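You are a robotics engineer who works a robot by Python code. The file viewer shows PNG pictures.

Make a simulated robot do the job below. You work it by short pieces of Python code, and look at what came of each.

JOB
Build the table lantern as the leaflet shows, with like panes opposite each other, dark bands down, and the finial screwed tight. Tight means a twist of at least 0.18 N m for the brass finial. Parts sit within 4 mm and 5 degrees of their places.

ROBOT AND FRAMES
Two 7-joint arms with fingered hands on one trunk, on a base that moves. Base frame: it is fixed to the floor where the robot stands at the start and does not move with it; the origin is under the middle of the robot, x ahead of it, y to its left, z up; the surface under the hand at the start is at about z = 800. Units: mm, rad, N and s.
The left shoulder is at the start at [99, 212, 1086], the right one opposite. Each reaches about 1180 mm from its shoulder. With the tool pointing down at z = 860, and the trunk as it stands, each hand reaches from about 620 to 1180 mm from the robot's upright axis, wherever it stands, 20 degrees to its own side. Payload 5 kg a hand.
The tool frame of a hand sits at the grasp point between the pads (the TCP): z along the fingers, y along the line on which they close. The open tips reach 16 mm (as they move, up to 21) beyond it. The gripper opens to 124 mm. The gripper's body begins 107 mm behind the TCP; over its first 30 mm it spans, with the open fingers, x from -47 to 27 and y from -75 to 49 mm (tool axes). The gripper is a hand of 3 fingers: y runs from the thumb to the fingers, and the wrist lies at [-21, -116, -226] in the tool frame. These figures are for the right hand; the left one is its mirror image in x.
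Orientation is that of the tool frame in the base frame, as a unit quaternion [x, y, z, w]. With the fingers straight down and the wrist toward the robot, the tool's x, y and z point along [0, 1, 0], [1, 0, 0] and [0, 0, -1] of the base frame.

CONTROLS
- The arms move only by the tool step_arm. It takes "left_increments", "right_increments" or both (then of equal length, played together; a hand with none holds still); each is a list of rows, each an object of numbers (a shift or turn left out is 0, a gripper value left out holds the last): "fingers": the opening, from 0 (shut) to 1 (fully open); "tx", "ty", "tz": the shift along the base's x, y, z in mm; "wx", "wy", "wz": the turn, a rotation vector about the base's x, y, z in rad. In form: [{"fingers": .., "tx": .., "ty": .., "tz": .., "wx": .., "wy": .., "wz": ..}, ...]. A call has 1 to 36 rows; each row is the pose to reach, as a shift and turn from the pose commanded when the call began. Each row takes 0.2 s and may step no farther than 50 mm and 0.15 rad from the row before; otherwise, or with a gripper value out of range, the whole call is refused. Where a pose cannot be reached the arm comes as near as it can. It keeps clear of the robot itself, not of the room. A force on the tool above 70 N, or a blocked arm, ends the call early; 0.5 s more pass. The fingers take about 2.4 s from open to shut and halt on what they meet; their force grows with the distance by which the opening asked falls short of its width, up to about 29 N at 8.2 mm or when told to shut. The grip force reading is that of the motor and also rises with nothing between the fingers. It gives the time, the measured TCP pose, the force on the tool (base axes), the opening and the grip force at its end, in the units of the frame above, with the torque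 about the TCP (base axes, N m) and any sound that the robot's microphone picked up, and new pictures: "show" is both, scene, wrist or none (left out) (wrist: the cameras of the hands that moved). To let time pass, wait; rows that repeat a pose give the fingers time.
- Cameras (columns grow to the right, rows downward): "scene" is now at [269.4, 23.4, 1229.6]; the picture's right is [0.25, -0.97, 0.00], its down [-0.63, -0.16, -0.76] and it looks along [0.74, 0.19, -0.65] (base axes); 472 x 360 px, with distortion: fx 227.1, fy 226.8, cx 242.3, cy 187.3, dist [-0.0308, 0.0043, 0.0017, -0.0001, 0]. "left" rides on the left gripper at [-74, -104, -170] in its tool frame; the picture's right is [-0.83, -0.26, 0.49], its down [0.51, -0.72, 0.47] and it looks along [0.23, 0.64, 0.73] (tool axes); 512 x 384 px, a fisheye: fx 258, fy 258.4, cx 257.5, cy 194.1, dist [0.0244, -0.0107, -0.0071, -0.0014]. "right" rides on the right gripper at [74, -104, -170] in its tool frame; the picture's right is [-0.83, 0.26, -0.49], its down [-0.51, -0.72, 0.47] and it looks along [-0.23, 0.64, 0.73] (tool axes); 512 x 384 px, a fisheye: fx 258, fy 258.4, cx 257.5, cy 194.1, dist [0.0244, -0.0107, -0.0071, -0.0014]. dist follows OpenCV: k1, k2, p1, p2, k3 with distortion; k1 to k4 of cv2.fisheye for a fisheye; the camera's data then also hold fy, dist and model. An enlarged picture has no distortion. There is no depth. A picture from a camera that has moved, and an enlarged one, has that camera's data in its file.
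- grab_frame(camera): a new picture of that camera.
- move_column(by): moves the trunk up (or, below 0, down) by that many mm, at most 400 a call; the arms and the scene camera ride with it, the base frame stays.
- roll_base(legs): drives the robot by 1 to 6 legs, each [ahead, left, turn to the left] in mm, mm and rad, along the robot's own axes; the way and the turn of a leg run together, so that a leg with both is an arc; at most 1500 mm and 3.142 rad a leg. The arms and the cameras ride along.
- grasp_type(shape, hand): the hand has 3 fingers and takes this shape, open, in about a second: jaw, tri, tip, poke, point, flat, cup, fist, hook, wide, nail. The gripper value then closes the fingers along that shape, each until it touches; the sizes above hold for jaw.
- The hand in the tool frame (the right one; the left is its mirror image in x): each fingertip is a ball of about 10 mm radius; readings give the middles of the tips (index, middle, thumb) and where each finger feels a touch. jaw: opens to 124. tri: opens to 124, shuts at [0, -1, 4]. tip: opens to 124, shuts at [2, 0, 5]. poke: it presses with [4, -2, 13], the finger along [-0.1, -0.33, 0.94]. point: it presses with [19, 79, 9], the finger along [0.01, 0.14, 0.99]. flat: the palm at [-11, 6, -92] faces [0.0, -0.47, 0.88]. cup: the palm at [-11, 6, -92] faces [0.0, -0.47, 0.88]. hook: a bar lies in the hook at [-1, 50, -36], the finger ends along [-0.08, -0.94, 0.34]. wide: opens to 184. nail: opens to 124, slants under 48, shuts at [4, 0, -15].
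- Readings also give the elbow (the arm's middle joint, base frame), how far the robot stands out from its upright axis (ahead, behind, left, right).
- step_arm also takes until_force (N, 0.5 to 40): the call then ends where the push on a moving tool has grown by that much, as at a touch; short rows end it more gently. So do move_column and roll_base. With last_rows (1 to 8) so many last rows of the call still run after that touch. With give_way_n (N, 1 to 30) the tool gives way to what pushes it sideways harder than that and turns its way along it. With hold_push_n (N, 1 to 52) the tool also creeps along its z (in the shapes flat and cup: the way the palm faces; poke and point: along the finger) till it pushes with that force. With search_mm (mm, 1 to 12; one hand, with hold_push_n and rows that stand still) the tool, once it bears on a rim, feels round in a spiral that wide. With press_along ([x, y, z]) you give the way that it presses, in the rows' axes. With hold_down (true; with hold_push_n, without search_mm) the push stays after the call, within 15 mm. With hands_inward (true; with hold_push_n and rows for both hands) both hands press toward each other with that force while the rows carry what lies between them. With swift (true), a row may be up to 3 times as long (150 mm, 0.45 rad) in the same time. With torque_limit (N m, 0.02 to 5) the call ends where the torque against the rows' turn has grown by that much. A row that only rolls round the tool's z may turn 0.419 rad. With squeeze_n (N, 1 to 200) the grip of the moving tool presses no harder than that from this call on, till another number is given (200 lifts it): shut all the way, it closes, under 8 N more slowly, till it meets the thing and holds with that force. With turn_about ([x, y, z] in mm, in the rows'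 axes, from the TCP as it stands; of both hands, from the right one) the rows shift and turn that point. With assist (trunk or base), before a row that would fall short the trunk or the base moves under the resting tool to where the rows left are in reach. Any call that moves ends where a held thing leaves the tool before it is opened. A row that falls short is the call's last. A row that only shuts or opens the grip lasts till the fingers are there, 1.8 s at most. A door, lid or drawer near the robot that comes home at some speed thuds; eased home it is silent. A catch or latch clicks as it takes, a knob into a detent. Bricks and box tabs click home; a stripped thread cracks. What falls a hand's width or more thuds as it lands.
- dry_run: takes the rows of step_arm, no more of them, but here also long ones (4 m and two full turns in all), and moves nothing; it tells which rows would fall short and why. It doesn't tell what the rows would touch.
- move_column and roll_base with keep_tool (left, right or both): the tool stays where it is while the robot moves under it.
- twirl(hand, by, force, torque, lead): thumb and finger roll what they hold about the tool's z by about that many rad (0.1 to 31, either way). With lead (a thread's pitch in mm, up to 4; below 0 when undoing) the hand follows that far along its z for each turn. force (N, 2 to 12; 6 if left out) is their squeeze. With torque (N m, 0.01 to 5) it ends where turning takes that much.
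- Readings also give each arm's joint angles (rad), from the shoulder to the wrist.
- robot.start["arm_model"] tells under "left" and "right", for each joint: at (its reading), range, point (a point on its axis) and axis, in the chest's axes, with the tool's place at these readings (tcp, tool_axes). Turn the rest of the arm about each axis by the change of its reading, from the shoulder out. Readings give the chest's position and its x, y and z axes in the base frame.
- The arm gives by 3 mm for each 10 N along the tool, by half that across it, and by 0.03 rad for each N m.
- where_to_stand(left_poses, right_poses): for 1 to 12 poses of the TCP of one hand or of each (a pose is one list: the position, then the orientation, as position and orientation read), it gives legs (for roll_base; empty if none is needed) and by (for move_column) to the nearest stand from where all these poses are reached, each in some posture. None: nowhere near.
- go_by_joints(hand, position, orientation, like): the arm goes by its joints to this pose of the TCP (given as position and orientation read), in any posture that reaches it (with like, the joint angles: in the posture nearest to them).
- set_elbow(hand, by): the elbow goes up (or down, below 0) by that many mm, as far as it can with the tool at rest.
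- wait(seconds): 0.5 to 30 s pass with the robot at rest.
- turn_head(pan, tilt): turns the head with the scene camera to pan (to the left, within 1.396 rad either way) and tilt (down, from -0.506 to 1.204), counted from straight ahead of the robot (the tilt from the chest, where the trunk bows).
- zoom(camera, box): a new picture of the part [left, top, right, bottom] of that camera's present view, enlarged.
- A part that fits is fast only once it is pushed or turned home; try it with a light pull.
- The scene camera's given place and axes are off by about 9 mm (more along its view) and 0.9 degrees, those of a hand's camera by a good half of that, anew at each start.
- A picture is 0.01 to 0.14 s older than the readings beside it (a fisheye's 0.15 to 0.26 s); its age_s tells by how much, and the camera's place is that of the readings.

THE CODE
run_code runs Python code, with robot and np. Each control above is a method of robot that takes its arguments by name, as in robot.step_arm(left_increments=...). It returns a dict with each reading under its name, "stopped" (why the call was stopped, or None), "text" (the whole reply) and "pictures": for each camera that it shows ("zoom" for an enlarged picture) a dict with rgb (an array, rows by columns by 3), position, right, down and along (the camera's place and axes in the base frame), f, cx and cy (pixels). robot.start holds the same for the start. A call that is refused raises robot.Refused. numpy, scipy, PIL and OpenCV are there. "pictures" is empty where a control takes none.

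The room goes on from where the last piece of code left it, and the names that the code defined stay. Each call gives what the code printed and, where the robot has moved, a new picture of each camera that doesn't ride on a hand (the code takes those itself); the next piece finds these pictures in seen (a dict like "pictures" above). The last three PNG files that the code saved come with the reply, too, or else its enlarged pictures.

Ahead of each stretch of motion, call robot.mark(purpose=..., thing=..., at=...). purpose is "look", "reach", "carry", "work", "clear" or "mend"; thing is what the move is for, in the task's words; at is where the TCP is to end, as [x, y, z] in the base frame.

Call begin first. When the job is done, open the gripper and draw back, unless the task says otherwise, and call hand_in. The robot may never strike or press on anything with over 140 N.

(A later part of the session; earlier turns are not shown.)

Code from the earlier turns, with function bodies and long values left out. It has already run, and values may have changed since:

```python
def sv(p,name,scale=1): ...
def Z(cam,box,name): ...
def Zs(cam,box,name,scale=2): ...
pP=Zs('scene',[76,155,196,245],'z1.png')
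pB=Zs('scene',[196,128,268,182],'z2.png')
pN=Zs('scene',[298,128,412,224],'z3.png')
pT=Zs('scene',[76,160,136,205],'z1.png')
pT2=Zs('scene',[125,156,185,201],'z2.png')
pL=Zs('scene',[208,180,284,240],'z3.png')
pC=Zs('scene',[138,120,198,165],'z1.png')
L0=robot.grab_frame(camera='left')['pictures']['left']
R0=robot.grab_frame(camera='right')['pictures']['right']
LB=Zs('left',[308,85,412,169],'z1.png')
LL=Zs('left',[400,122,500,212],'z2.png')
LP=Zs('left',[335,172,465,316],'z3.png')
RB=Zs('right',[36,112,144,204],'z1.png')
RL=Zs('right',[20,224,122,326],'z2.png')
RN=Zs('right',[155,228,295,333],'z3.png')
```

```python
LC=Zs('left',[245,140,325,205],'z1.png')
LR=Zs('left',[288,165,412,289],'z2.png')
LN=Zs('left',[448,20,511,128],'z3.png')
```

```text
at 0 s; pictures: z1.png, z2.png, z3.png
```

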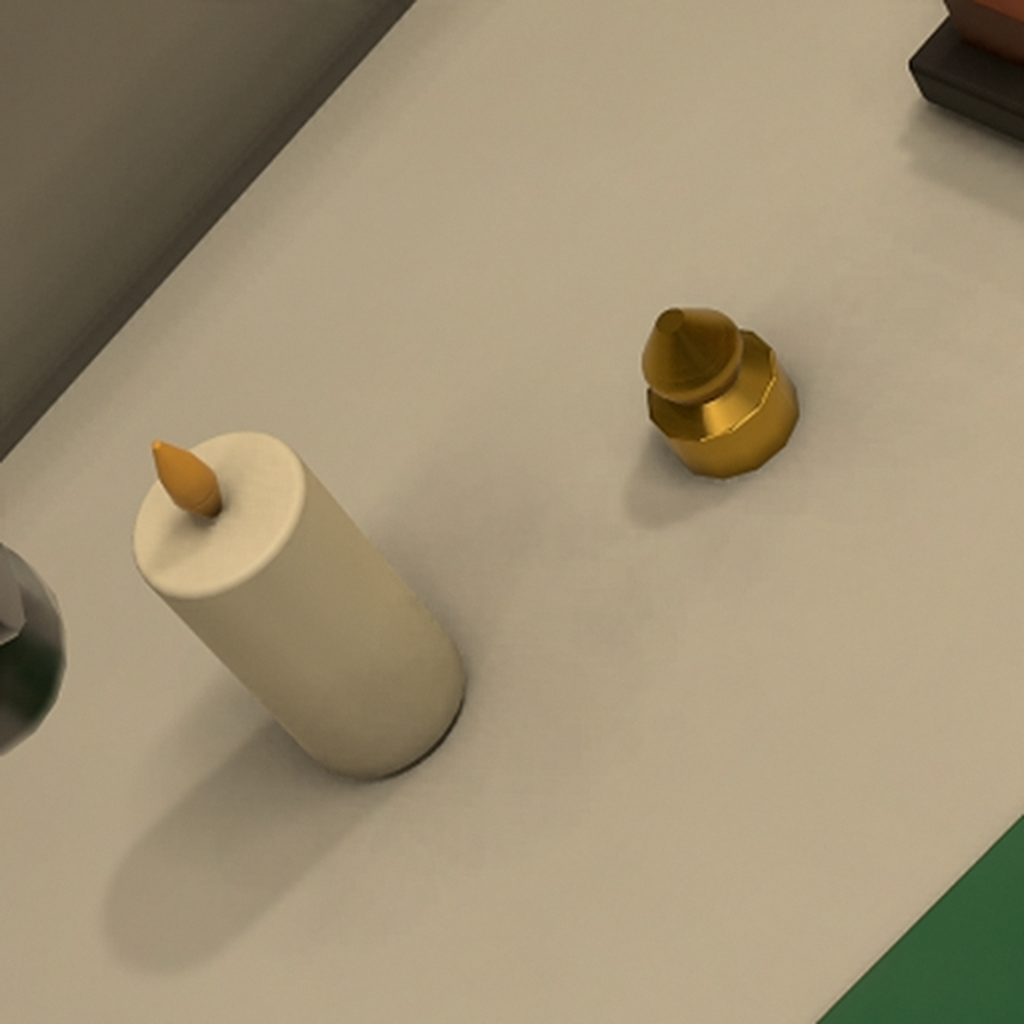

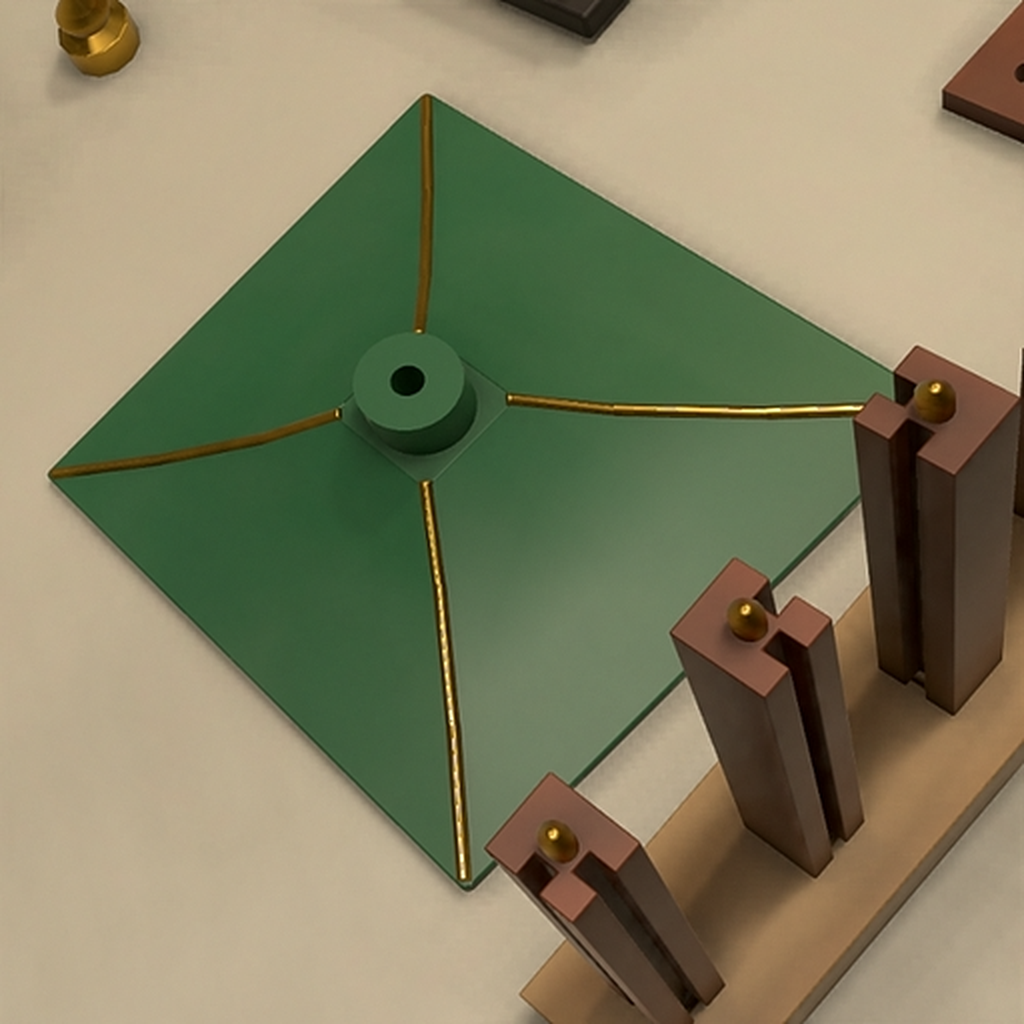

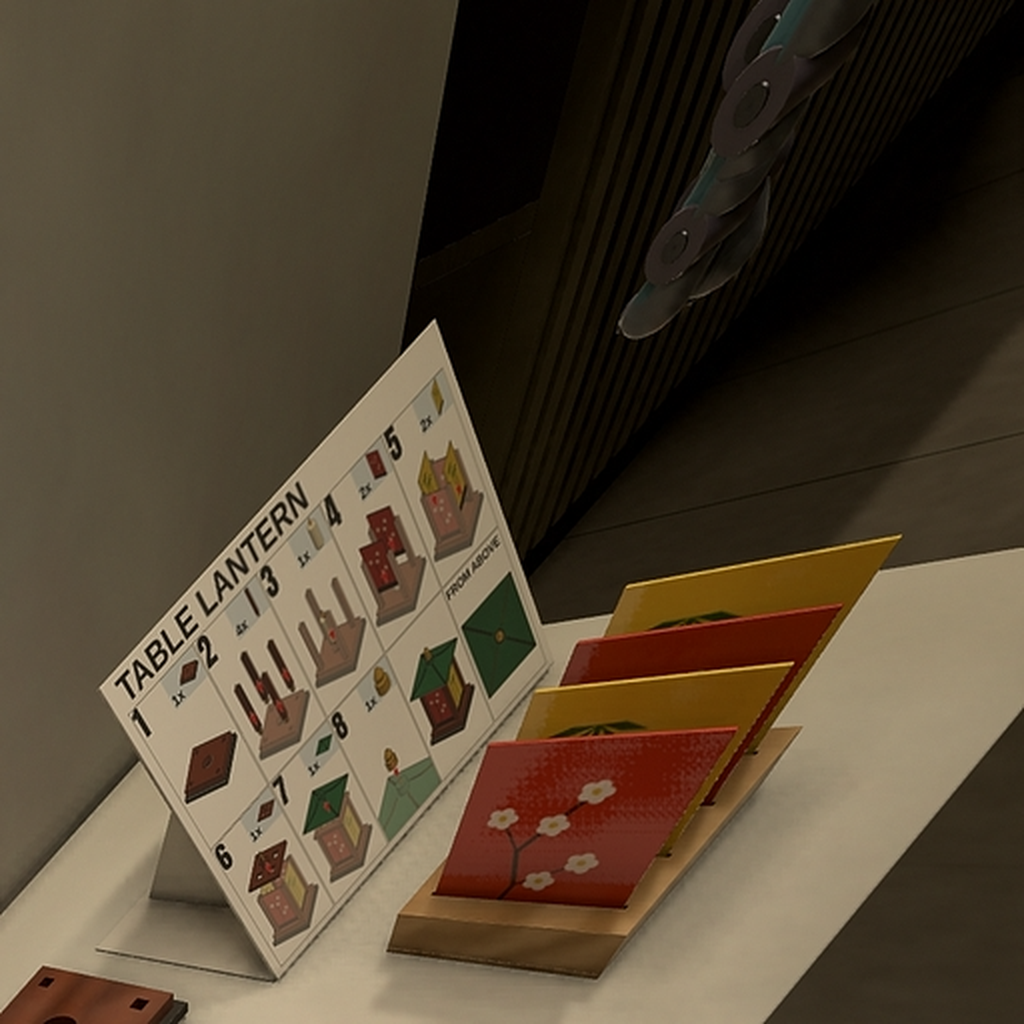

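```python
RC=Zs('right',[0,78,60,138],'z1.png')
LF=Zs('left',[385,0,480,110],'z2.png')
pR=Zs('scene',[108,160,200,229],'z3.png')
```

```text
at 0 s; pictures: z1.png, z2.png, z3.png
```

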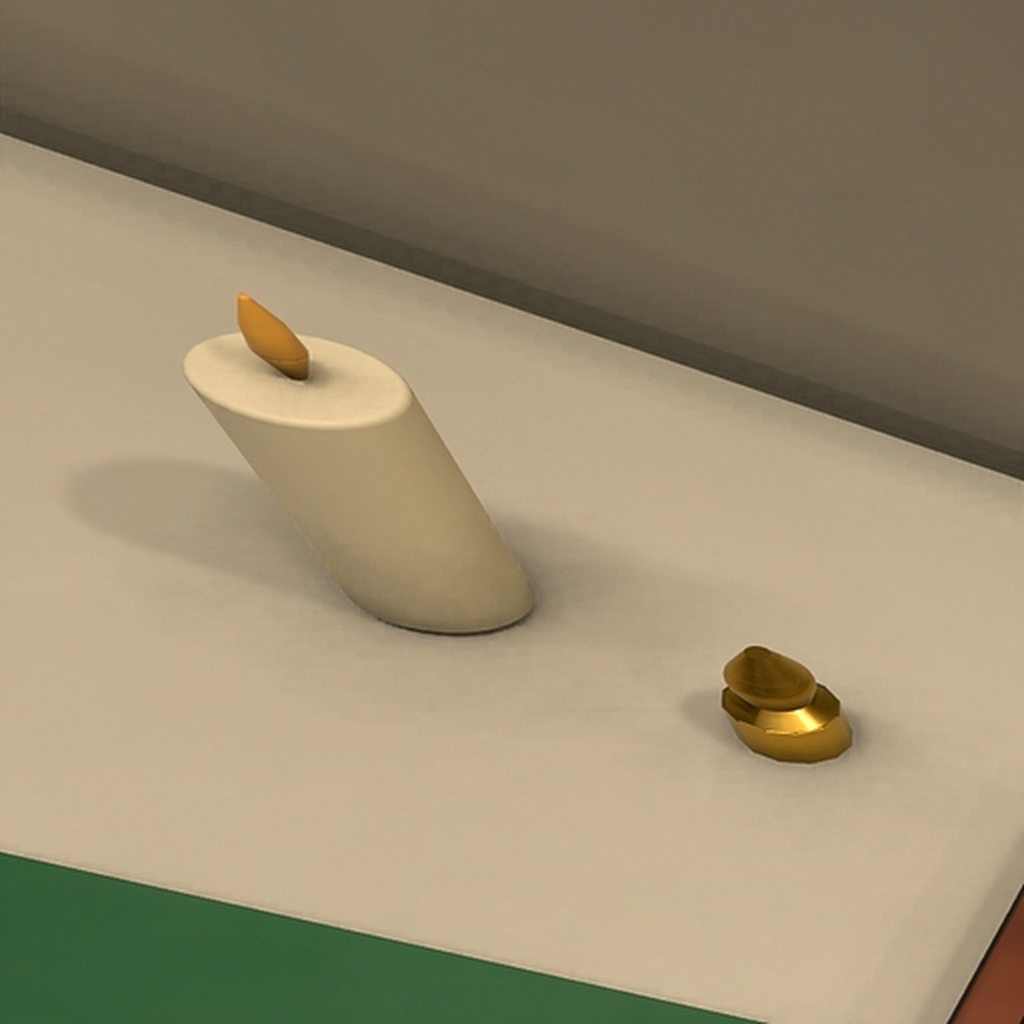

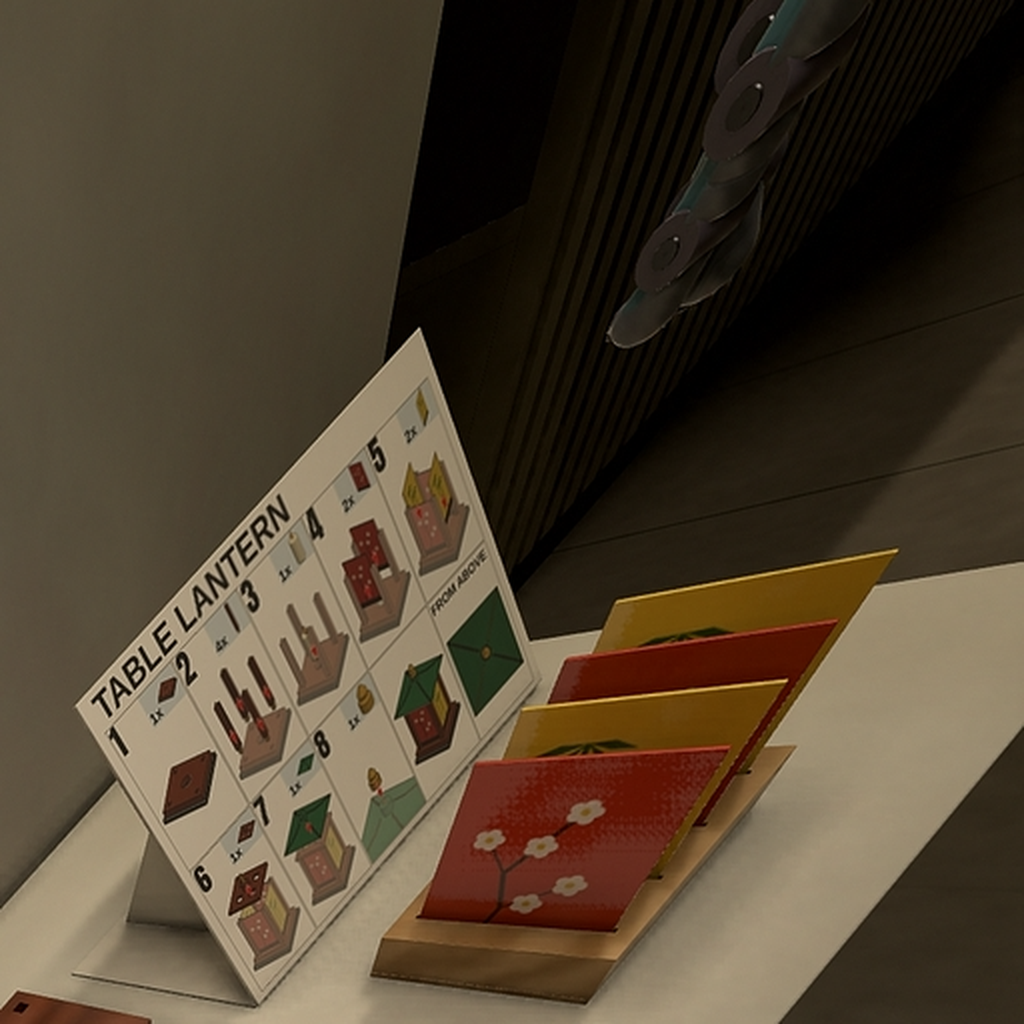

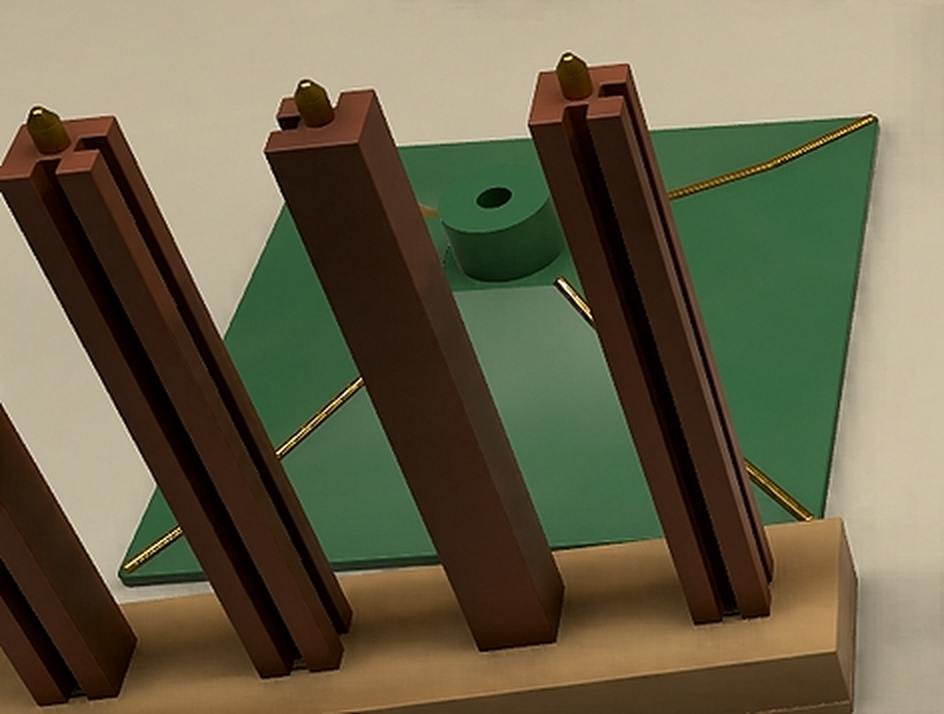

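```python
from scipy.spatial.transform import Rotation as Rot
from scipy.optimize import least_squares
np.set_printoptions(precision=2,suppress=True,linewidth=160)
OBS=[]  # (cam, pic, name, u, v, sigma) u,v in the 2x picture
def add(cam,p,d,s=2,sig=1.0):
    for k,(u,v) in d.items():
        OBS.append((cam,p,k,(u+0.5)/s-0.5,(v+0.5)/s-0.5,sig))
add('scene',pB,dict(bFL=(138,181),bFR=(684,128),bNR=(789,432),bNL=(157,498),hFL=(218,211),hFR=(622,172),hNR=(690,393),hNL=(241,440),hC=(442,299),bNLb=(165,557),bNRb=(787,490)))
add('left',LB,dict(bFR=(385,282),bNR=(835,377),bNL=(488,778),bFL=(88,618),hFR=(396,339),hNR=(718,415),hNL=(471,698),hFL=(175,589),hC=(432,507),bNLb=(497,812),bNRb=(837,421)))
add('right',RB,dict(bFL=(421,283),bFR=(930,422),bNR=(845,760),bNL=(221,654),hFL=(479,347),hFR=(857,446),hNR=(785,693),hNL=(347,611),hC=(630,520),bNLb=(238,686),bNRb=(841,782)))
add('scene',pL,dict(tFL=(117,156),tFR=(696,98),tNR=(831,549),tNL=(140,627),thFL=(183,192),thFR=(647,146),thNR=(743,501),thNL=(210,560),stud=(440,150),tNLb=(145,657)))
add('left',LL,dict(tFR=(313,333),tNR=(826,462),tNL=(522,794),tFL=(68,602),thFR=(330,373),thNR=(729,480),thNL=(498,736),thFL=(134,588),stud=(442,436),tNLb=(520,809)))
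add('right',RL,dict(tFL=(470,186),tFR=(954,232),tNR=(838,650),tNL=(205,682),thFL=(508,234),thFR=(898,265),thNR=(796,600),thNL=(315,615),stud=(613,378)))
add('scene',pT,dict(p1NL=(83,319),p1NR=(232,305),p1FR=(277,220),p1t=(149,211),p2NL=(499,277),p2NR=(643,263),p2FR=(679,180),p2FL=(540,195),p2t=(561,169)))
add('scene',pT2,dict(p3NL=(136,293),p3NR=(279,278),p3FR=(302,196),p3FL=(162,211),p3t=(196,185),p4NL=(540,250),p4NR=(681,237),p4FR=(693,156),p4FL=(556,170),p4t=(600,144),roofh=(487,362)))
add('left',LP,dict(p4FR=(547,90),p4NR=(624,119),p4NL=(580,175),p4FL=(501,141),p4t=(566,116),p3FR=(419,238),p3NR=(491,276),p3NL=(443,329),p3FL=(374,291),p3t=(429,269),p2FR=(289,390),p2NR=(358,434),p2NL=(311,487),p2FL=(244,442),p2t=(295,427),p1FR=(158,542),p1NR=(223,593),p1NL=(175,647),p1t=(158,585),
  p1NLb=(249,733),p1NRb=(282,693),p2NLb=(347,616),p2NRb=(381,577),p3NLb=(445,501),p3NRb=(479,461),p4NLb=(543,386),p4NRb=(575,349),rkNL=(256,803),rkNR=(650,336)))
add('scene',pP,dict(p1NLb=(286,579),p1NRb=(346,573),p2NLb=(455,558),p2NRb=(514,552),p3NLb=(621,537),p3NRb=(680,531),p4NLb=(785,517),p4NRb=(841,511),rkNL=(219,622),rkNR=(893,540)))
add('scene',pN,dict(n1F=(235,118),n1N=(376,290),n2F=(376,104),n2N=(538,273),n3F=(506,92),n3N=(683,254),n4F=(651,77),n4N=(850,238),nrNL=(224,599),nrFL=(93,368),nrNLb=(202,677)))
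add('right',RN,dict(n1F=(407,192),n1N=(392,673),n2F=(607,214),n3F=(773,232),nrNL=(125,794),nrFL=(179,281),nrNLb=(93,805)))
add('left',LN,dict(n1F=(489,743),n1N=(737,728),n2F=(537,689),n2N=(794,663),n3F=(578,642),n3N=(842,605),n4F=(627,586),n4N=(901,535),nrNL=(628,937),nrFL=(399,914),nrNLb=(598,978)),sig=1.5)
add('scene',pC,dict(flame=(214,133),ctop=(245,234),fin=(684,391)))
add('left',LC,dict(flame=(156,443),ctop=(217,516),fin=(670,320)))
add('right',RC,dict(flame=(242,294),ctop=(300,380),fin=(753,653)))
add('left',LR,dict(roofh=(407,380),rFR=(427,95),rNL=(466,886),rFL=(49,475)))
add('scene',pR,dict(rFR=(877,117),rNL=(120,575)))

def camRP(p,e):
    R=np.array([p['right'],p['down'],p['along']]).T
    U,_,Vt=np.linalg.svd(R); R=U@Vt
    return R@Rot.from_rotvec(e[3:]).as_matrix(), np.array(p['position'])+R@e[:3]
def proj(p,e,X):
    R,C=camRP(p,e); x=(np.asarray(X)-C)@R
    return np.stack([p['f']*x[...,0]/x[...,2]+p['cx'],p['f']*x[...,1]/x[...,2]+p['cy']],-1)
def ray(p,e,u,v):
    R,C=camRP(p,e); d=R@np.array([(u-p['cx'])/p['f'],(v-p['cy'])/p['f'],1]); return C,d/np.linalg.norm(d)
def tri(rays):
    A=np.zeros((3,3));b=np.zeros(3)
    for C,d in rays:
        M=np.eye(3)-np.outer(d,d);A+=M;b+=M@C
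    return np.linalg.solve(A,b)
names=sorted({o[2] for o in OBS})
X0={n:tri([ray(o[1],np.zeros(6),o[3],o[4]) for o in OBS if o[2]==n]) for n in names}
cams=['scene','left','right']
PR={'scene':np.array([4.5,4.5,7,.009,.009,.009]),'left':np.array([2.5,2.5,4,.005,.005,.005]),'right':np.array([2.5,2.5,4,.005,.005,.005])}
level=[['bFL','bFR','bNL','bNR','hFL','hFR','hNL','hNR','hC'],['tFL','tFR','tNL','tNR','thFL','thFR','thNL','thNR'],['p1NL','p2NL','p3NL','p4NL','p1NR','p2NR','p3NR','p4NR'],['n1F','n1N','n2F','n3F','n4N','n4F'],['tNLb','nrNLb']]
def res(x):
    E={c:x[6*i:6*i+6] for i,c in enumerate(cams)}
    X={n:x[18+3*i:21+3*i] for i,n in enumerate(names)}
    r=[]
    for c,p,n,u,v,s in OBS: r+=list((proj(p,E[c],X[n])-[u,v])/(0.6*s))
    for c in cams: r+=list(E[c]/PR[c])
    for g in level:
        z=np.array([X[n][2] for n in g]); r+=list((z-z.mean())/0.4)
    return np.array(r)
x0=np.concatenate([np.zeros(18)]+[X0[n] for n in names])
s=least_squares(res,x0,x_scale='jac')
E={c:s.x[6*i:6*i+6] for i,c in enumerate(cams)}
X={n:s.x[18+3*i:21+3*i] for i,n in enumerate(names)}
print('rms',np.sqrt(np.mean(s.fun**2)))
for c in cams: print(c,E[c][:3],np.degrees(E[c][3:]))
for n in names: print(n,X[n],X0[n])
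```

```text
rms 0.4864269105560298
scene [-0.84 -9.53 -3.27] [-0.68 -0.91  1.03]
left [ 0.23  2.03 -4.54] [0.25 0.03 0.1 ]
right [-0.15  0.98  7.71] [ 0.16 -0.09  0.12]
bFL [948.55 343.7  824.63] [951.13 342.82 821.27]
bFR [1008.63  201.61  824.69] [1013.2   200.38  821.25]
bNL [806.76 283.57 824.72] [808.24 282.17 821.53]
bNLb [806.98 283.63 807.31] [808.56 282.04 804.06]
bNR [866.96 141.67 824.51] [870.24 139.82 820.79]
bNRb [866.99 141.93 807.32] [870.26 139.99 803.74]
ctop [891.24 516.08 864.54] [892.06 515.03 861.19]
fin [905.91 423.19 827.52] [907.36 422.06 824.21]
flame [890.92 515.52 889.81] [891.65 514.7  886.49]
hC [907.26 242.66 824.76] [910.12 241.45 821.45]
hFL [937.9  316.22 824.53] [940.67 315.33 821.05]
hFR [981.28 212.84 824.63] [985.43 211.65 821.12]
hNL [834.47 272.44 824.77] [836.34 271.11 821.55]
hNR [877.98 169.36 824.71] [881.06 167.76 821.26]
n1F [805.23 -41.85 946.14] [809.76 -45.06 942.39]
n1N [711.87 -80.71 946.02] [714.08 -84.17 942.86]
n2F [824.55 -88.76 946.27] [829.48 -92.88 942.93]
n2N [ 730.93 -127.72  946.05] [ 743.35 -138.55  937.94]
n3F [ 842.83 -132.44  946.04] [ 848.99 -137.77  942.08]
n3N [ 749.85 -170.65  946.37] [ 762.31 -182.2   938.78]
n4F [ 863.81 -182.4   946.14] [ 879.04 -194.    939.73]
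n4N [ 770.05 -220.99  946.21] [ 784.29 -234.42  939.14]
nrFL [806.01 -12.33 831.38] [809.1  -15.58 827.8 ]
nrNL [689.85 -60.36 831.35] [690.89 -63.77 828.64]
nrNLb [689.87 -60.5  791.81] [691.13 -64.1  790.36]
p1FR [547.48 415.64 967.46] [555.31 416.72 948.93]
p1NL [524.19 424.96 967.43] [531.26 426.2  948.38]
p1NLb [524.21 424.79 816.29] [532.49 425.06 792.6 ]
p1NR [531.06 408.44 967.16] [538.14 409.18 948.66]
p1NRb [531.24 408.98 815.13] [539.68 408.64 792.01]
p1t [536.23 420.54 976.51] [543.6  421.88 957.91]
p2FL [560.26 384.93 967.22] [568.22 384.78 949.96]
p2FR [567.2  368.62 967.21] [575.12 367.99 950.55]
p2NL [543.83 378.06 967.25] [551.19 377.46 950.08]
p2NLb [543.89 378.19 816.14] [552.58 376.7  794.19]
p2NR [550.64 361.69 967.05] [557.99 360.72 950.37]
p2NRb [550.65 362.   815.38] [559.48 360.   793.99]
p2t [555.64 373.6  976.61] [563.11 373.16 959.92]
p3FL [579.43 338.22 967.57] [587.56 336.58 952.11]
p3FR [586.44 321.73 967.59] [594.61 319.69 952.69]
p3NL [563.67 331.54 967.01] [571.33 329.58 951.52]
p3NLb [563.3  331.43 816.35] [572.36 328.48 796.04]
p3NR [570.33 314.99 967.1 ] [577.93 312.69 952.15]
p3NRb [570.33 314.92 815.55] [579.53 311.51 795.75]
p3t [575.19 326.94 976.5 ] [582.89 325.08 961.56]
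p4FL [599.28 291.48 967.49] [607.59 288.78 953.57]
p4FR [605.98 274.85 967.58] [614.26 271.89 954.1 ]
p4NL [582.63 284.3  967.5 ] [590.28 281.31 953.66]
p4NLb [582.76 284.39 816.42] [592.18 280.17 797.59]
p4NR [589.85 267.98 967.15] [597.8  264.65 953.73]
p4NRb [589.54 268.58 815.52] [599.09 264.01 797.12]
p4t [594.2  279.63 976.82] [601.89 276.87 963.29]
rFL [  9105.18   3399.54 -13477.49] [ 550.26  441.84 1141.18]
rFR [808.91 339.63 794.24] [826.04 337.89 774.83]
rNL [579.08 453.36 794.75] [589.87 455.06 769.51]
rkNL [505.59 434.1  815.89] [513.24 434.63 791.78]
rkNR [583.76 248.28 813.64] [593.07 243.15 795.67]
roofh [694.15 396.89 841.18] [707.95 397.03 820.68]
stud [675.4  135.12 857.62] [676.06 133.23 854.91]
tFL [716.12 226.95 800.49] [717.12 224.86 797.32]
tFR [767.31  94.62 800.8 ] [769.15  92.05 797.83]
tNL [584.11 175.83 800.41] [584.29 172.89 798.34]
tNLb [583.3  175.31 791.49] [592.77 168.28 774.28]
tNR [635.3   43.05 800.59] [635.68  40.02 798.64]
thFL [707.65 207.38 800.59] [708.62 205.13 797.7 ]
thFR [748.1  103.25 800.54] [749.82 100.72 797.46]
thNL [603.3  167.09 800.68] [603.47 164.34 798.62]
thNR [643.67  62.78 800.72] [644.09  59.89 798.76]
at 0 s; pictures: none, as the robot has not moved
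```

```python
from scipy.spatial.transform import Slerp
R0m=np.array([[0,1,0],[1,0,0],[0,0,-1]],float).T
def Rz(a): return Rot.from_rotvec([0,0,np.radians(a)])
def ori(psi): return Rz(psi)*Rot.from_matrix(R0m)
ST=dict(robot.start)
CMD={h:(np.array(ST[h+'_position'],float),Rot.from_quat(ST[h+'_orientation'])) for h in ('left','right')}
def meas(h): return np.array(ST[h+'_position'],float),Rot.from_quat(ST[h+'_orientation'])
def rowof(h,p,R,f=None,base=None):
    p0,Q0=base or CMD[h]
    d=np.asarray(p)-p0; w=(R*Q0.inv()).as_rotvec()
    r=dict(tx=float(d[0]),ty=float(d[1]),tz=float(d[2]),wx=float(w[0]),wy=float(w[1]),wz=float(w[2]))
    if f is not None: r['fingers']=float(np.clip(f,0,1))
    return r
PSI=22.9
U=np.array([np.cos(np.radians(PSI)),np.sin(np.radians(PSI)),0]);V=np.array([-U[1],U[0],0]);ZZ=np.array([0,0,1.])
def dry(h,poses):
    r=robot.dry_run(**{h+'_increments':[rowof(h,p,R) for p,R in poses]})
    return r['text']
P=lambda *a: np.array(a,float)
print(dry('left',[(P(536,420,1020),ori(PSI)),(P(536,420,942),ori(PSI)),(P(536,420,1000),ori(PSI)),(P(640,450,1020),ori(PSI)),(P(981,213,1000),ori(PSI)),(P(981,213,950),ori(PSI)),(P(981,213,1030),ori(PSI)),(P(556,374,1030),ori(PSI)),(P(556,374,942),ori(PSI)),(P(575,327,1020),ori(PSI)),(P(575,327,942),ori(PSI)),(P(594,280,1020),ori(PSI-90)),(P(594,280,942),ori(PSI-90)),(P(594,280,1020),ori(PSI-90)),(P(834,272,1000),ori(PSI))]))
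print(dry('right',[(P(758,-61,1000),ori(PSI+90)),(P(758,-61,935),ori(PSI+90)),(P(758,-61,1130),ori(PSI+90)),(P(959,264,1130),ori(PSI)),(P(959,264,960),ori(PSI)),(P(856,221,1130),ori(PSI)),(P(886,294,1130),ori(PSI+90)),(P(886,294,960),ori(PSI+90)),(P(930,191,1130),ori(PSI+90))]))
```

```text
every row is in reach
left fingertips at the last pose, as now bent (base frame): [[903.0, 290.0, 996.0], [893.0, 313.0, 995.0], [768.0, 243.0, 998.0]]
right hand would fall short: row 7, 8, 9 (row 7: the arm is stretched; short by 21.0 mm and 0.384 rad; no clear posture reaches the last pose from here; it does with the base 200.0 mm ahead and 0.0 to the left; with assist the robot looks for a place from which the rows are in reach)
right fingertips at the last pose, as now bent (base frame): [[894.0, 253.0, 1127.0], [917.0, 263.0, 1126.0], [958.0, 124.0, 1129.0]]
at 0 s; pictures: scene
```

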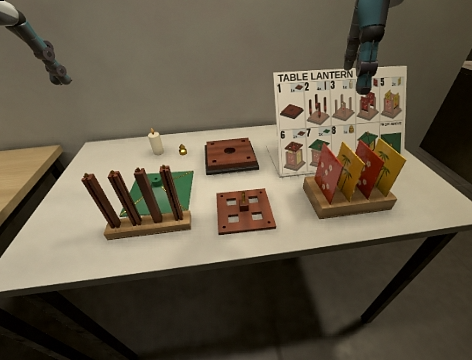

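```python
def path(h,wps,f=None,vmax=40.,blend=40.,acc=14.,f_span=(0,1),f0=None):
    """wps: list of (pos,Rot); smooth rows from the commanded pose"""
    pts=[CMD[h]]+[(np.asarray(p,float),R) for p,R in wps]
    Q0=CMD[h][1]; K=vmax/0.13 if vmax>15 else 300.
    # 6-vectors (rotation as accumulated rotvec from the start)
    vs=[]
    for p,R in pts: vs.append(np.concatenate([p,(R*Q0.inv()).as_rotvec()*K]))
    vs=np.array(vs)
    nrm=lambda d: max(np.linalg.norm(d[:3]),np.linalg.norm(d[3:]))
    dense=[vs[0]]
    for i in range(1,len(vs)-1):
        a,b,c=vs[i-1],vs[i],vs[i+1]
        bl=blend[i-1] if hasattr(blend,'__len__') else blend
        la,lc=nrm(b-a),nrm(c-b)
        if la<1e-6 or lc<1e-6: dense.append(b); continue
        A=b+(a-b)*min(bl/la,0.5 if i>1 else 0.95);C=b+(c-b)*min(bl/lc,0.5 if i<len(vs)-2 else 0.95)
        for t in np.linspace(0,1,15): dense.append((1-t)**2*A+2*t*(1-t)*b+t*t*C)
    dense.append(vs[-1]); dense=np.array(dense)
    S=np.concatenate([[0],np.cumsum([nrm(d) for d in np.diff(dense,axis=0)])]); L=S[-1]
    n=1
    while True:
        k=np.arange(1,n+1); v=np.minimum(vmax,np.minimum(k*acc,(n+1-k)*acc*0.7))
        if v.sum()>=L: break
        n+=1
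    ss=np.cumsum(v)*L/v.sum() if L>0 else np.zeros(n)
    out=[]
    if f0 is None: f0=FING[h]
    for j,s_ in enumerate(ss):
        x=np.array([np.interp(s_,S,dense[:,k]) for k in range(6)])
        ff=None
        if f is not None:
            t=np.clip(((j+1)/n-f_span[0])/(f_span[1]-f_span[0]),0,1); ff=f0+(f-f0)*t
        out.append((x[:3],Rot.from_rotvec(x[3:]/K)*Q0,ff))
    return out
FING={'left':1.0,'right':1.0}
def upd(r):
    for k,v in r.items():
        if k not in('pictures',): ST[k]=v
def brief(h,r=None):
    p,R=meas(h); cp,cR=CMD[h]
    print(h,'t',ST['t'],'pos',p,'err',p-cp,'roterr(deg)',np.degrees((R*cR.inv()).as_rotvec()),'F',ST[h+'_ft_force'],'T',ST[h+'_ft_torque'],'open',ST[h+'_opening'],'gf',ST[h+'_grasp_force'],'stopped',ST['stopped'])
def play(h,poses,verbose=False,**kw):
    r=None
    for i in range(0,len(poses),36):
        ch=poses[i:i+36]
        r=robot.step_arm(**{h+'_increments':[rowof(h,p,R,f) for p,R,f in ch]},**kw)
        upd(r)
        if ch[-1][2] is not None: FING[h]=ch[-1][2]
        if r['stopped'] or 'hold_push_n' in kw or 'give_way_n' in kw: CMD[h]=meas(h)
        else: CMD[h]=(np.array(ch[-1][0]),ch[-1][1])
        if r['stopped']: break
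    if verbose: print(r['text'])
    else:
        std=('t:','left_','right_','trunk','robot x','stands','chest','head')
        ex=[l for l in r['text'].split('\n') if not l.startswith(std) or 'touch' in l]
        if ex: print('\n'.join(ex))
    brief(h)
    return r
def move(h,wps,f=None,vmax=40.,blend=40.,acc=14.,f_span=(0,1),**kw):
    return play(h,path(h,wps,f,vmax,blend,acc,f_span),**kw)
post={i:(X[f'p{i}NL']+X[f'p{i}FR'])/2 for i in (1,2,3,4)}
tgt=post[1]-3.5*V; tgt[2]=1008
robot.mark(purpose='reach',thing='post',at=[float(tgt[0]),float(tgt[1]),942.])
r=move('left',[(tgt+[0,0,45],ori(PSI)),(tgt,ori(PSI))],f=44/124,verbose=True)
L1=robot.grab_frame(camera='left')['pictures']['left']
sv(L1,'z1.png',2)
```

```text
t: 1.9
left_position: [538.1, 414.1, 1008.7]
left_orientation: [0.555, 0.832, 0.001, 0.001]
left_ft_force: [0.0, 1.3, -0.3]
left_ft_torque: [-0.01, 0.03, -0.01]
left_opening: 47.3
left_grasp_force: 2.9
left_shape: jaw
left_fingertips: [[-7.3, 31.2, 5.2], [14.9, 33.1, 4.1], [0.4, -34.9, 4.4]]
left_joint angles: [0.757, 1.524, 0.323, 2.412, 1.264, -1.663, 1.147]
left_elbow: [133.3, 690.2, 1083.6]
right_position: [732.4, -57.6, 1130.9]
right_orientation: [0.707, 0.707, 0.0, 0.0]
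right_ft_force: [0.3, 0.0, -0.9]
right_ft_torque: [0.05, 0.0, -0.01]
right_opening: 123.6
right_grasp_force: 0.1
right_shape: jaw
right_fingertips: [[9.1, 70.9, 3.9], [-16.0, 71.7, 5.1], [-0.2, -72.4, 2.1]]
right_joint angles: [2.135, 0.494, -0.857, 1.885, 1.028, -2.011, 1.038]
right_elbow: [534.4, -412.4, 1078.4]
left joints allow a turn about the tool's z of: [2.618, -2.094]
trunk travel left (down, up): [-275.0, 288.0]
robot x, y, heading: [-1.0, 0.1, 0.0]
stands out: [828.0, 297.0, 774.0, 506.0]
chest position: [82.5, 1.4, 1099.0]
chest axes: [[0.8074, 0.0001, -0.59], [0.0, 1.0, 0.0001], [0.59, -0.0001, 0.8074]]
head pan, tilt: [0.25, 0.705]
left t 1.9 pos [ 538.1  414.1 1008.7] err [ 0.91 -2.97  0.7 ] roterr(deg) [ 0.03 -0.16 -0.31] F [0.0, 1.3, -0.3] T [-0.01, 0.03, -0.01] open 47.3 gf 2.9 stopped None
at 2 s; pictures: scene, z1.png
```

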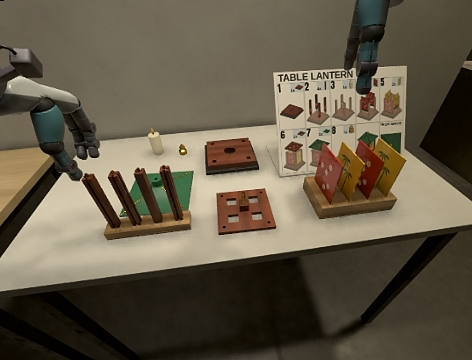

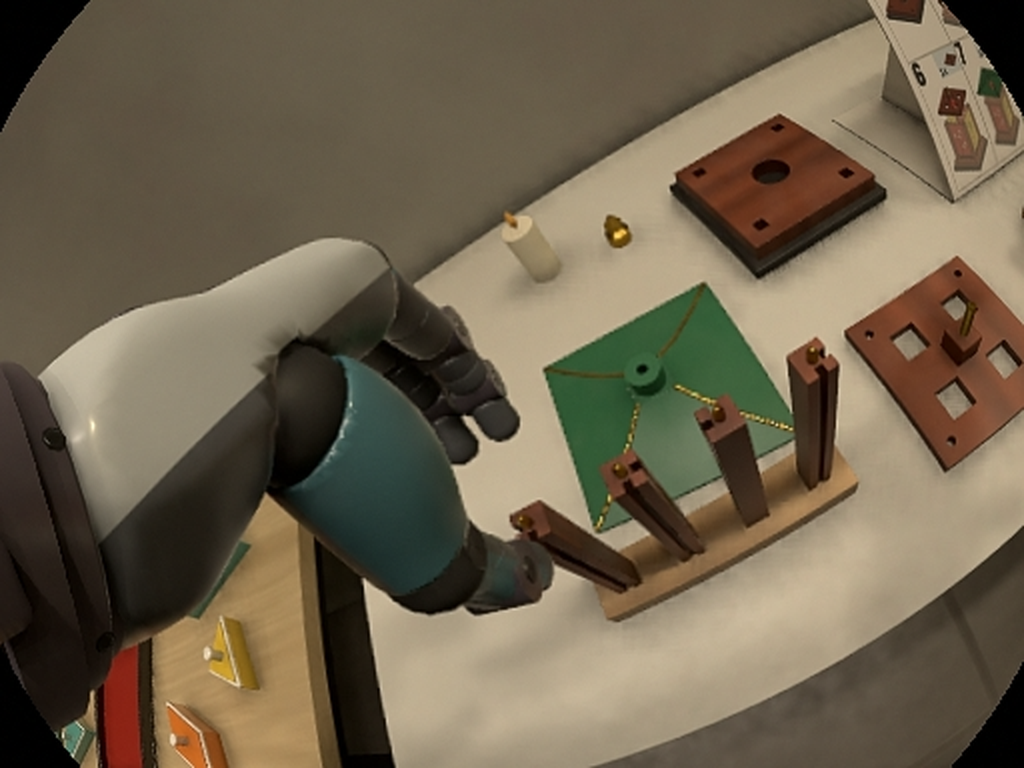

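```python
print({k:v for k,v in L1.items() if k!='rgb'})
L1P=Zs('left',[245,225,345,315],'z1.png')
L1Q=Zs('left',[335,160,440,270],'z2.png')
L1B=Zs('left',[330,45,450,145],'z3.png')
print(L1P['position'],L1B['position'])
p_,R_=meas('left'); print(p_+R_.apply([-74,-104,-170]))
```

```text
{'position': array([ 470.1,  307.4, 1178.2]), 'right': array([ 0.08, -0.87, -0.49]), 'down': array([-0.86,  0.19, -0.48]), 'along': array([ 0.51,  0.46, -0.73]), 'f': 258.0, 'cx': 257.5, 'cy': 194.1, 'fy': 258.4, 'dist': array([ 0.02, -0.01, -0.01, -0.  ]), 'model': 'fisheye', 'age_s': 0.169}
[ 470.1  307.4 1178.2] [ 470.1  307.4 1178.2]
[ 470.03  305.74 1178.45]
at 2 s; pictures: z1.png, z2.png, z3.png
```

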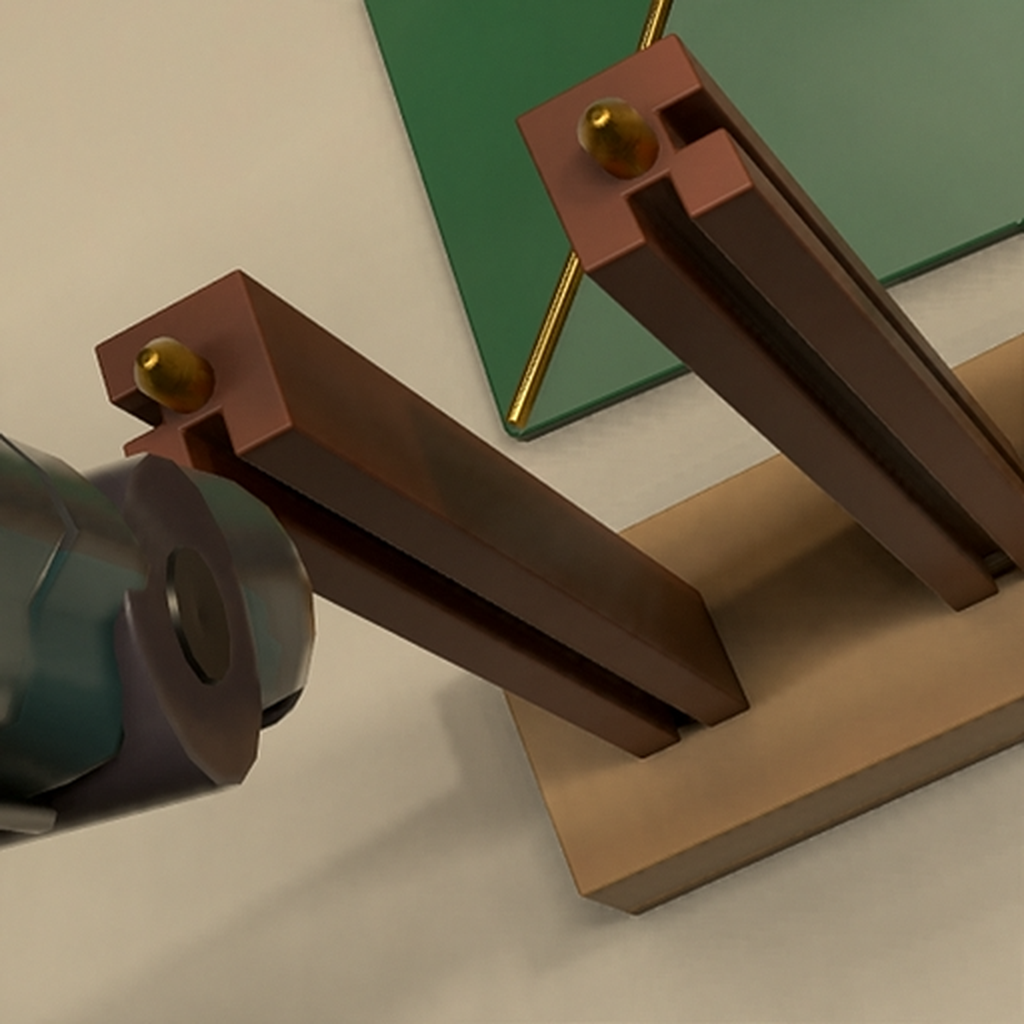

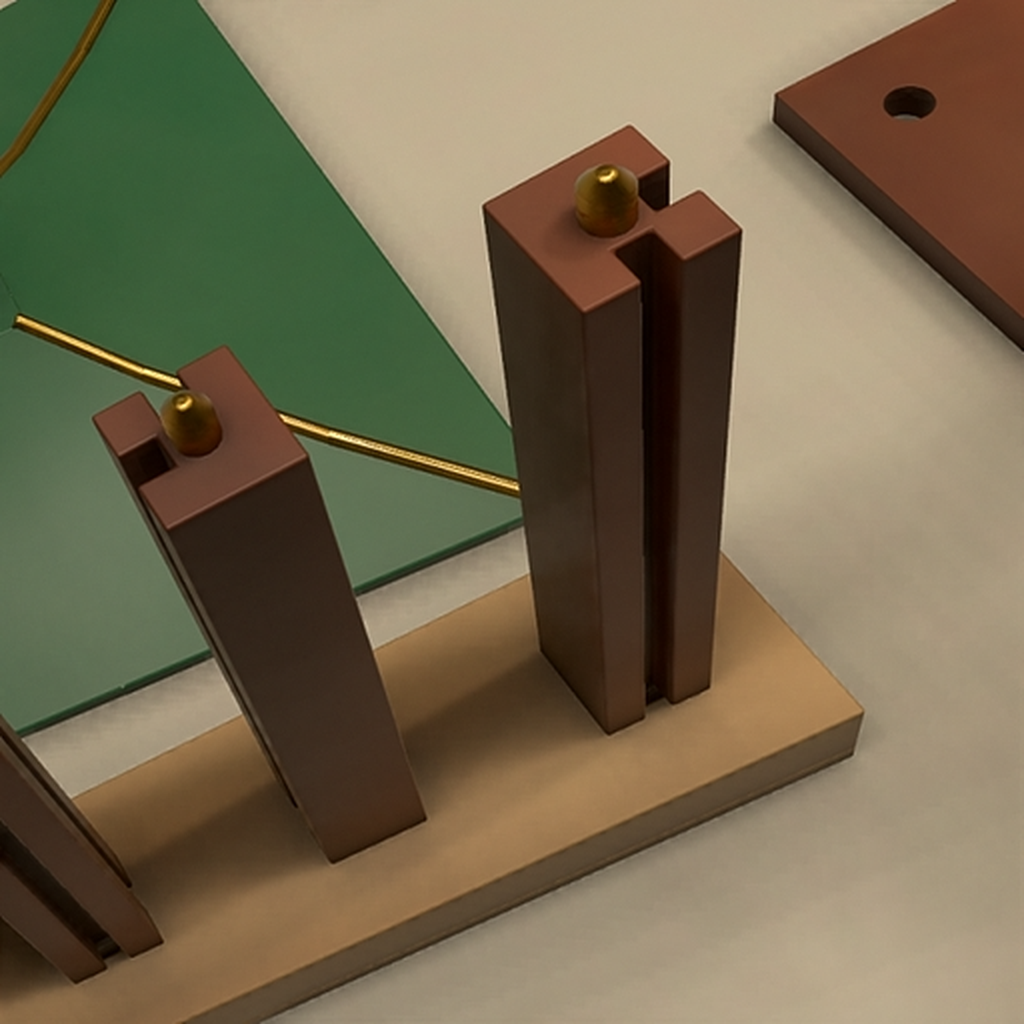

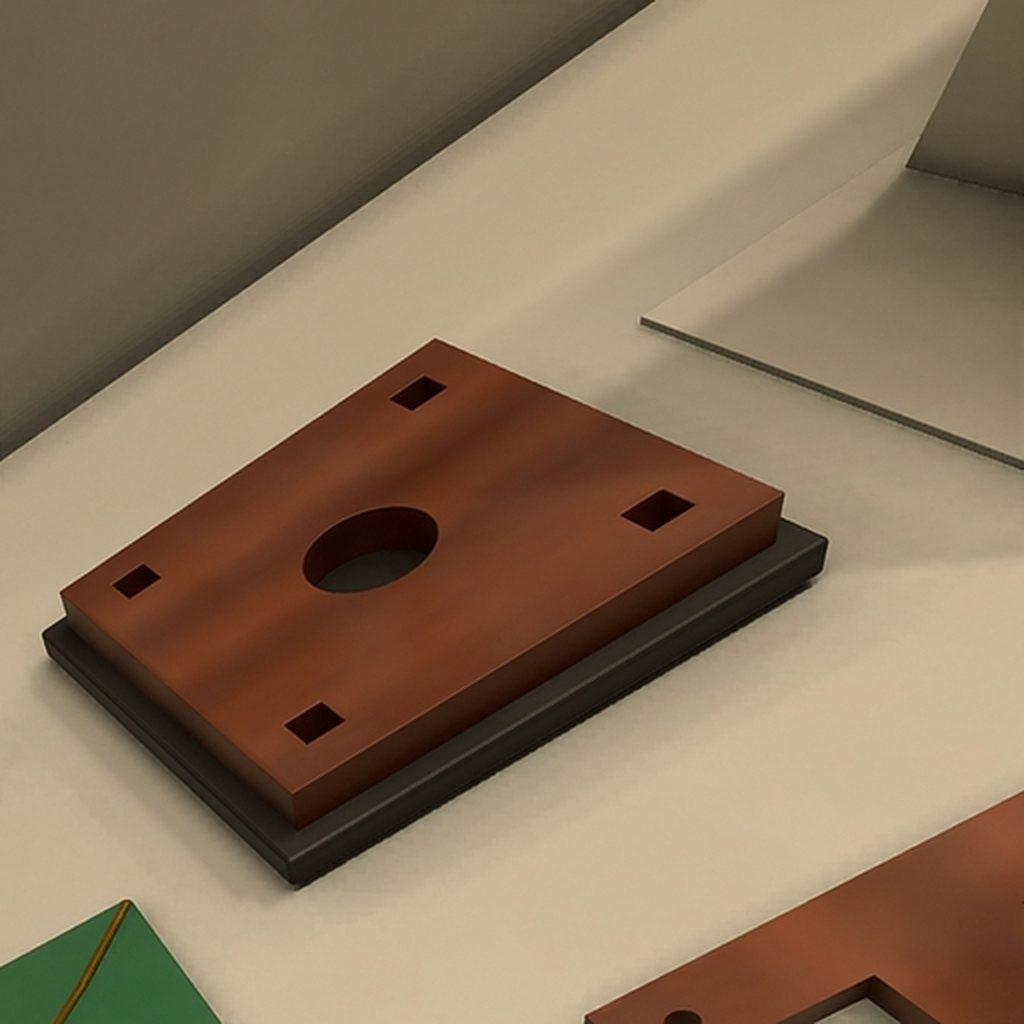

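```python
S1=Zs('scene',[40,125,140,200],'z1.png')
L1L=Zs('left',[415,122,511,240],'z2.png')
L1C=Zs('left',[240,90,370,215],'z3.png')
print({k:v for k,v in S1.items() if k!='rgb'})
```

```text
{'position': array([ 269.3,   23.3, 1229.7]), 'right': array([ 0.25, -0.97, -0.  ]), 'down': array([-0.63, -0.16, -0.76]), 'along': array([ 0.74,  0.19, -0.65]), 'f': 1024.6, 'cx': 936.3, 'cy': 295.1, 'age_s': 0.035}
at 2 s; pictures: z1.png, z2.png, z3.png
```

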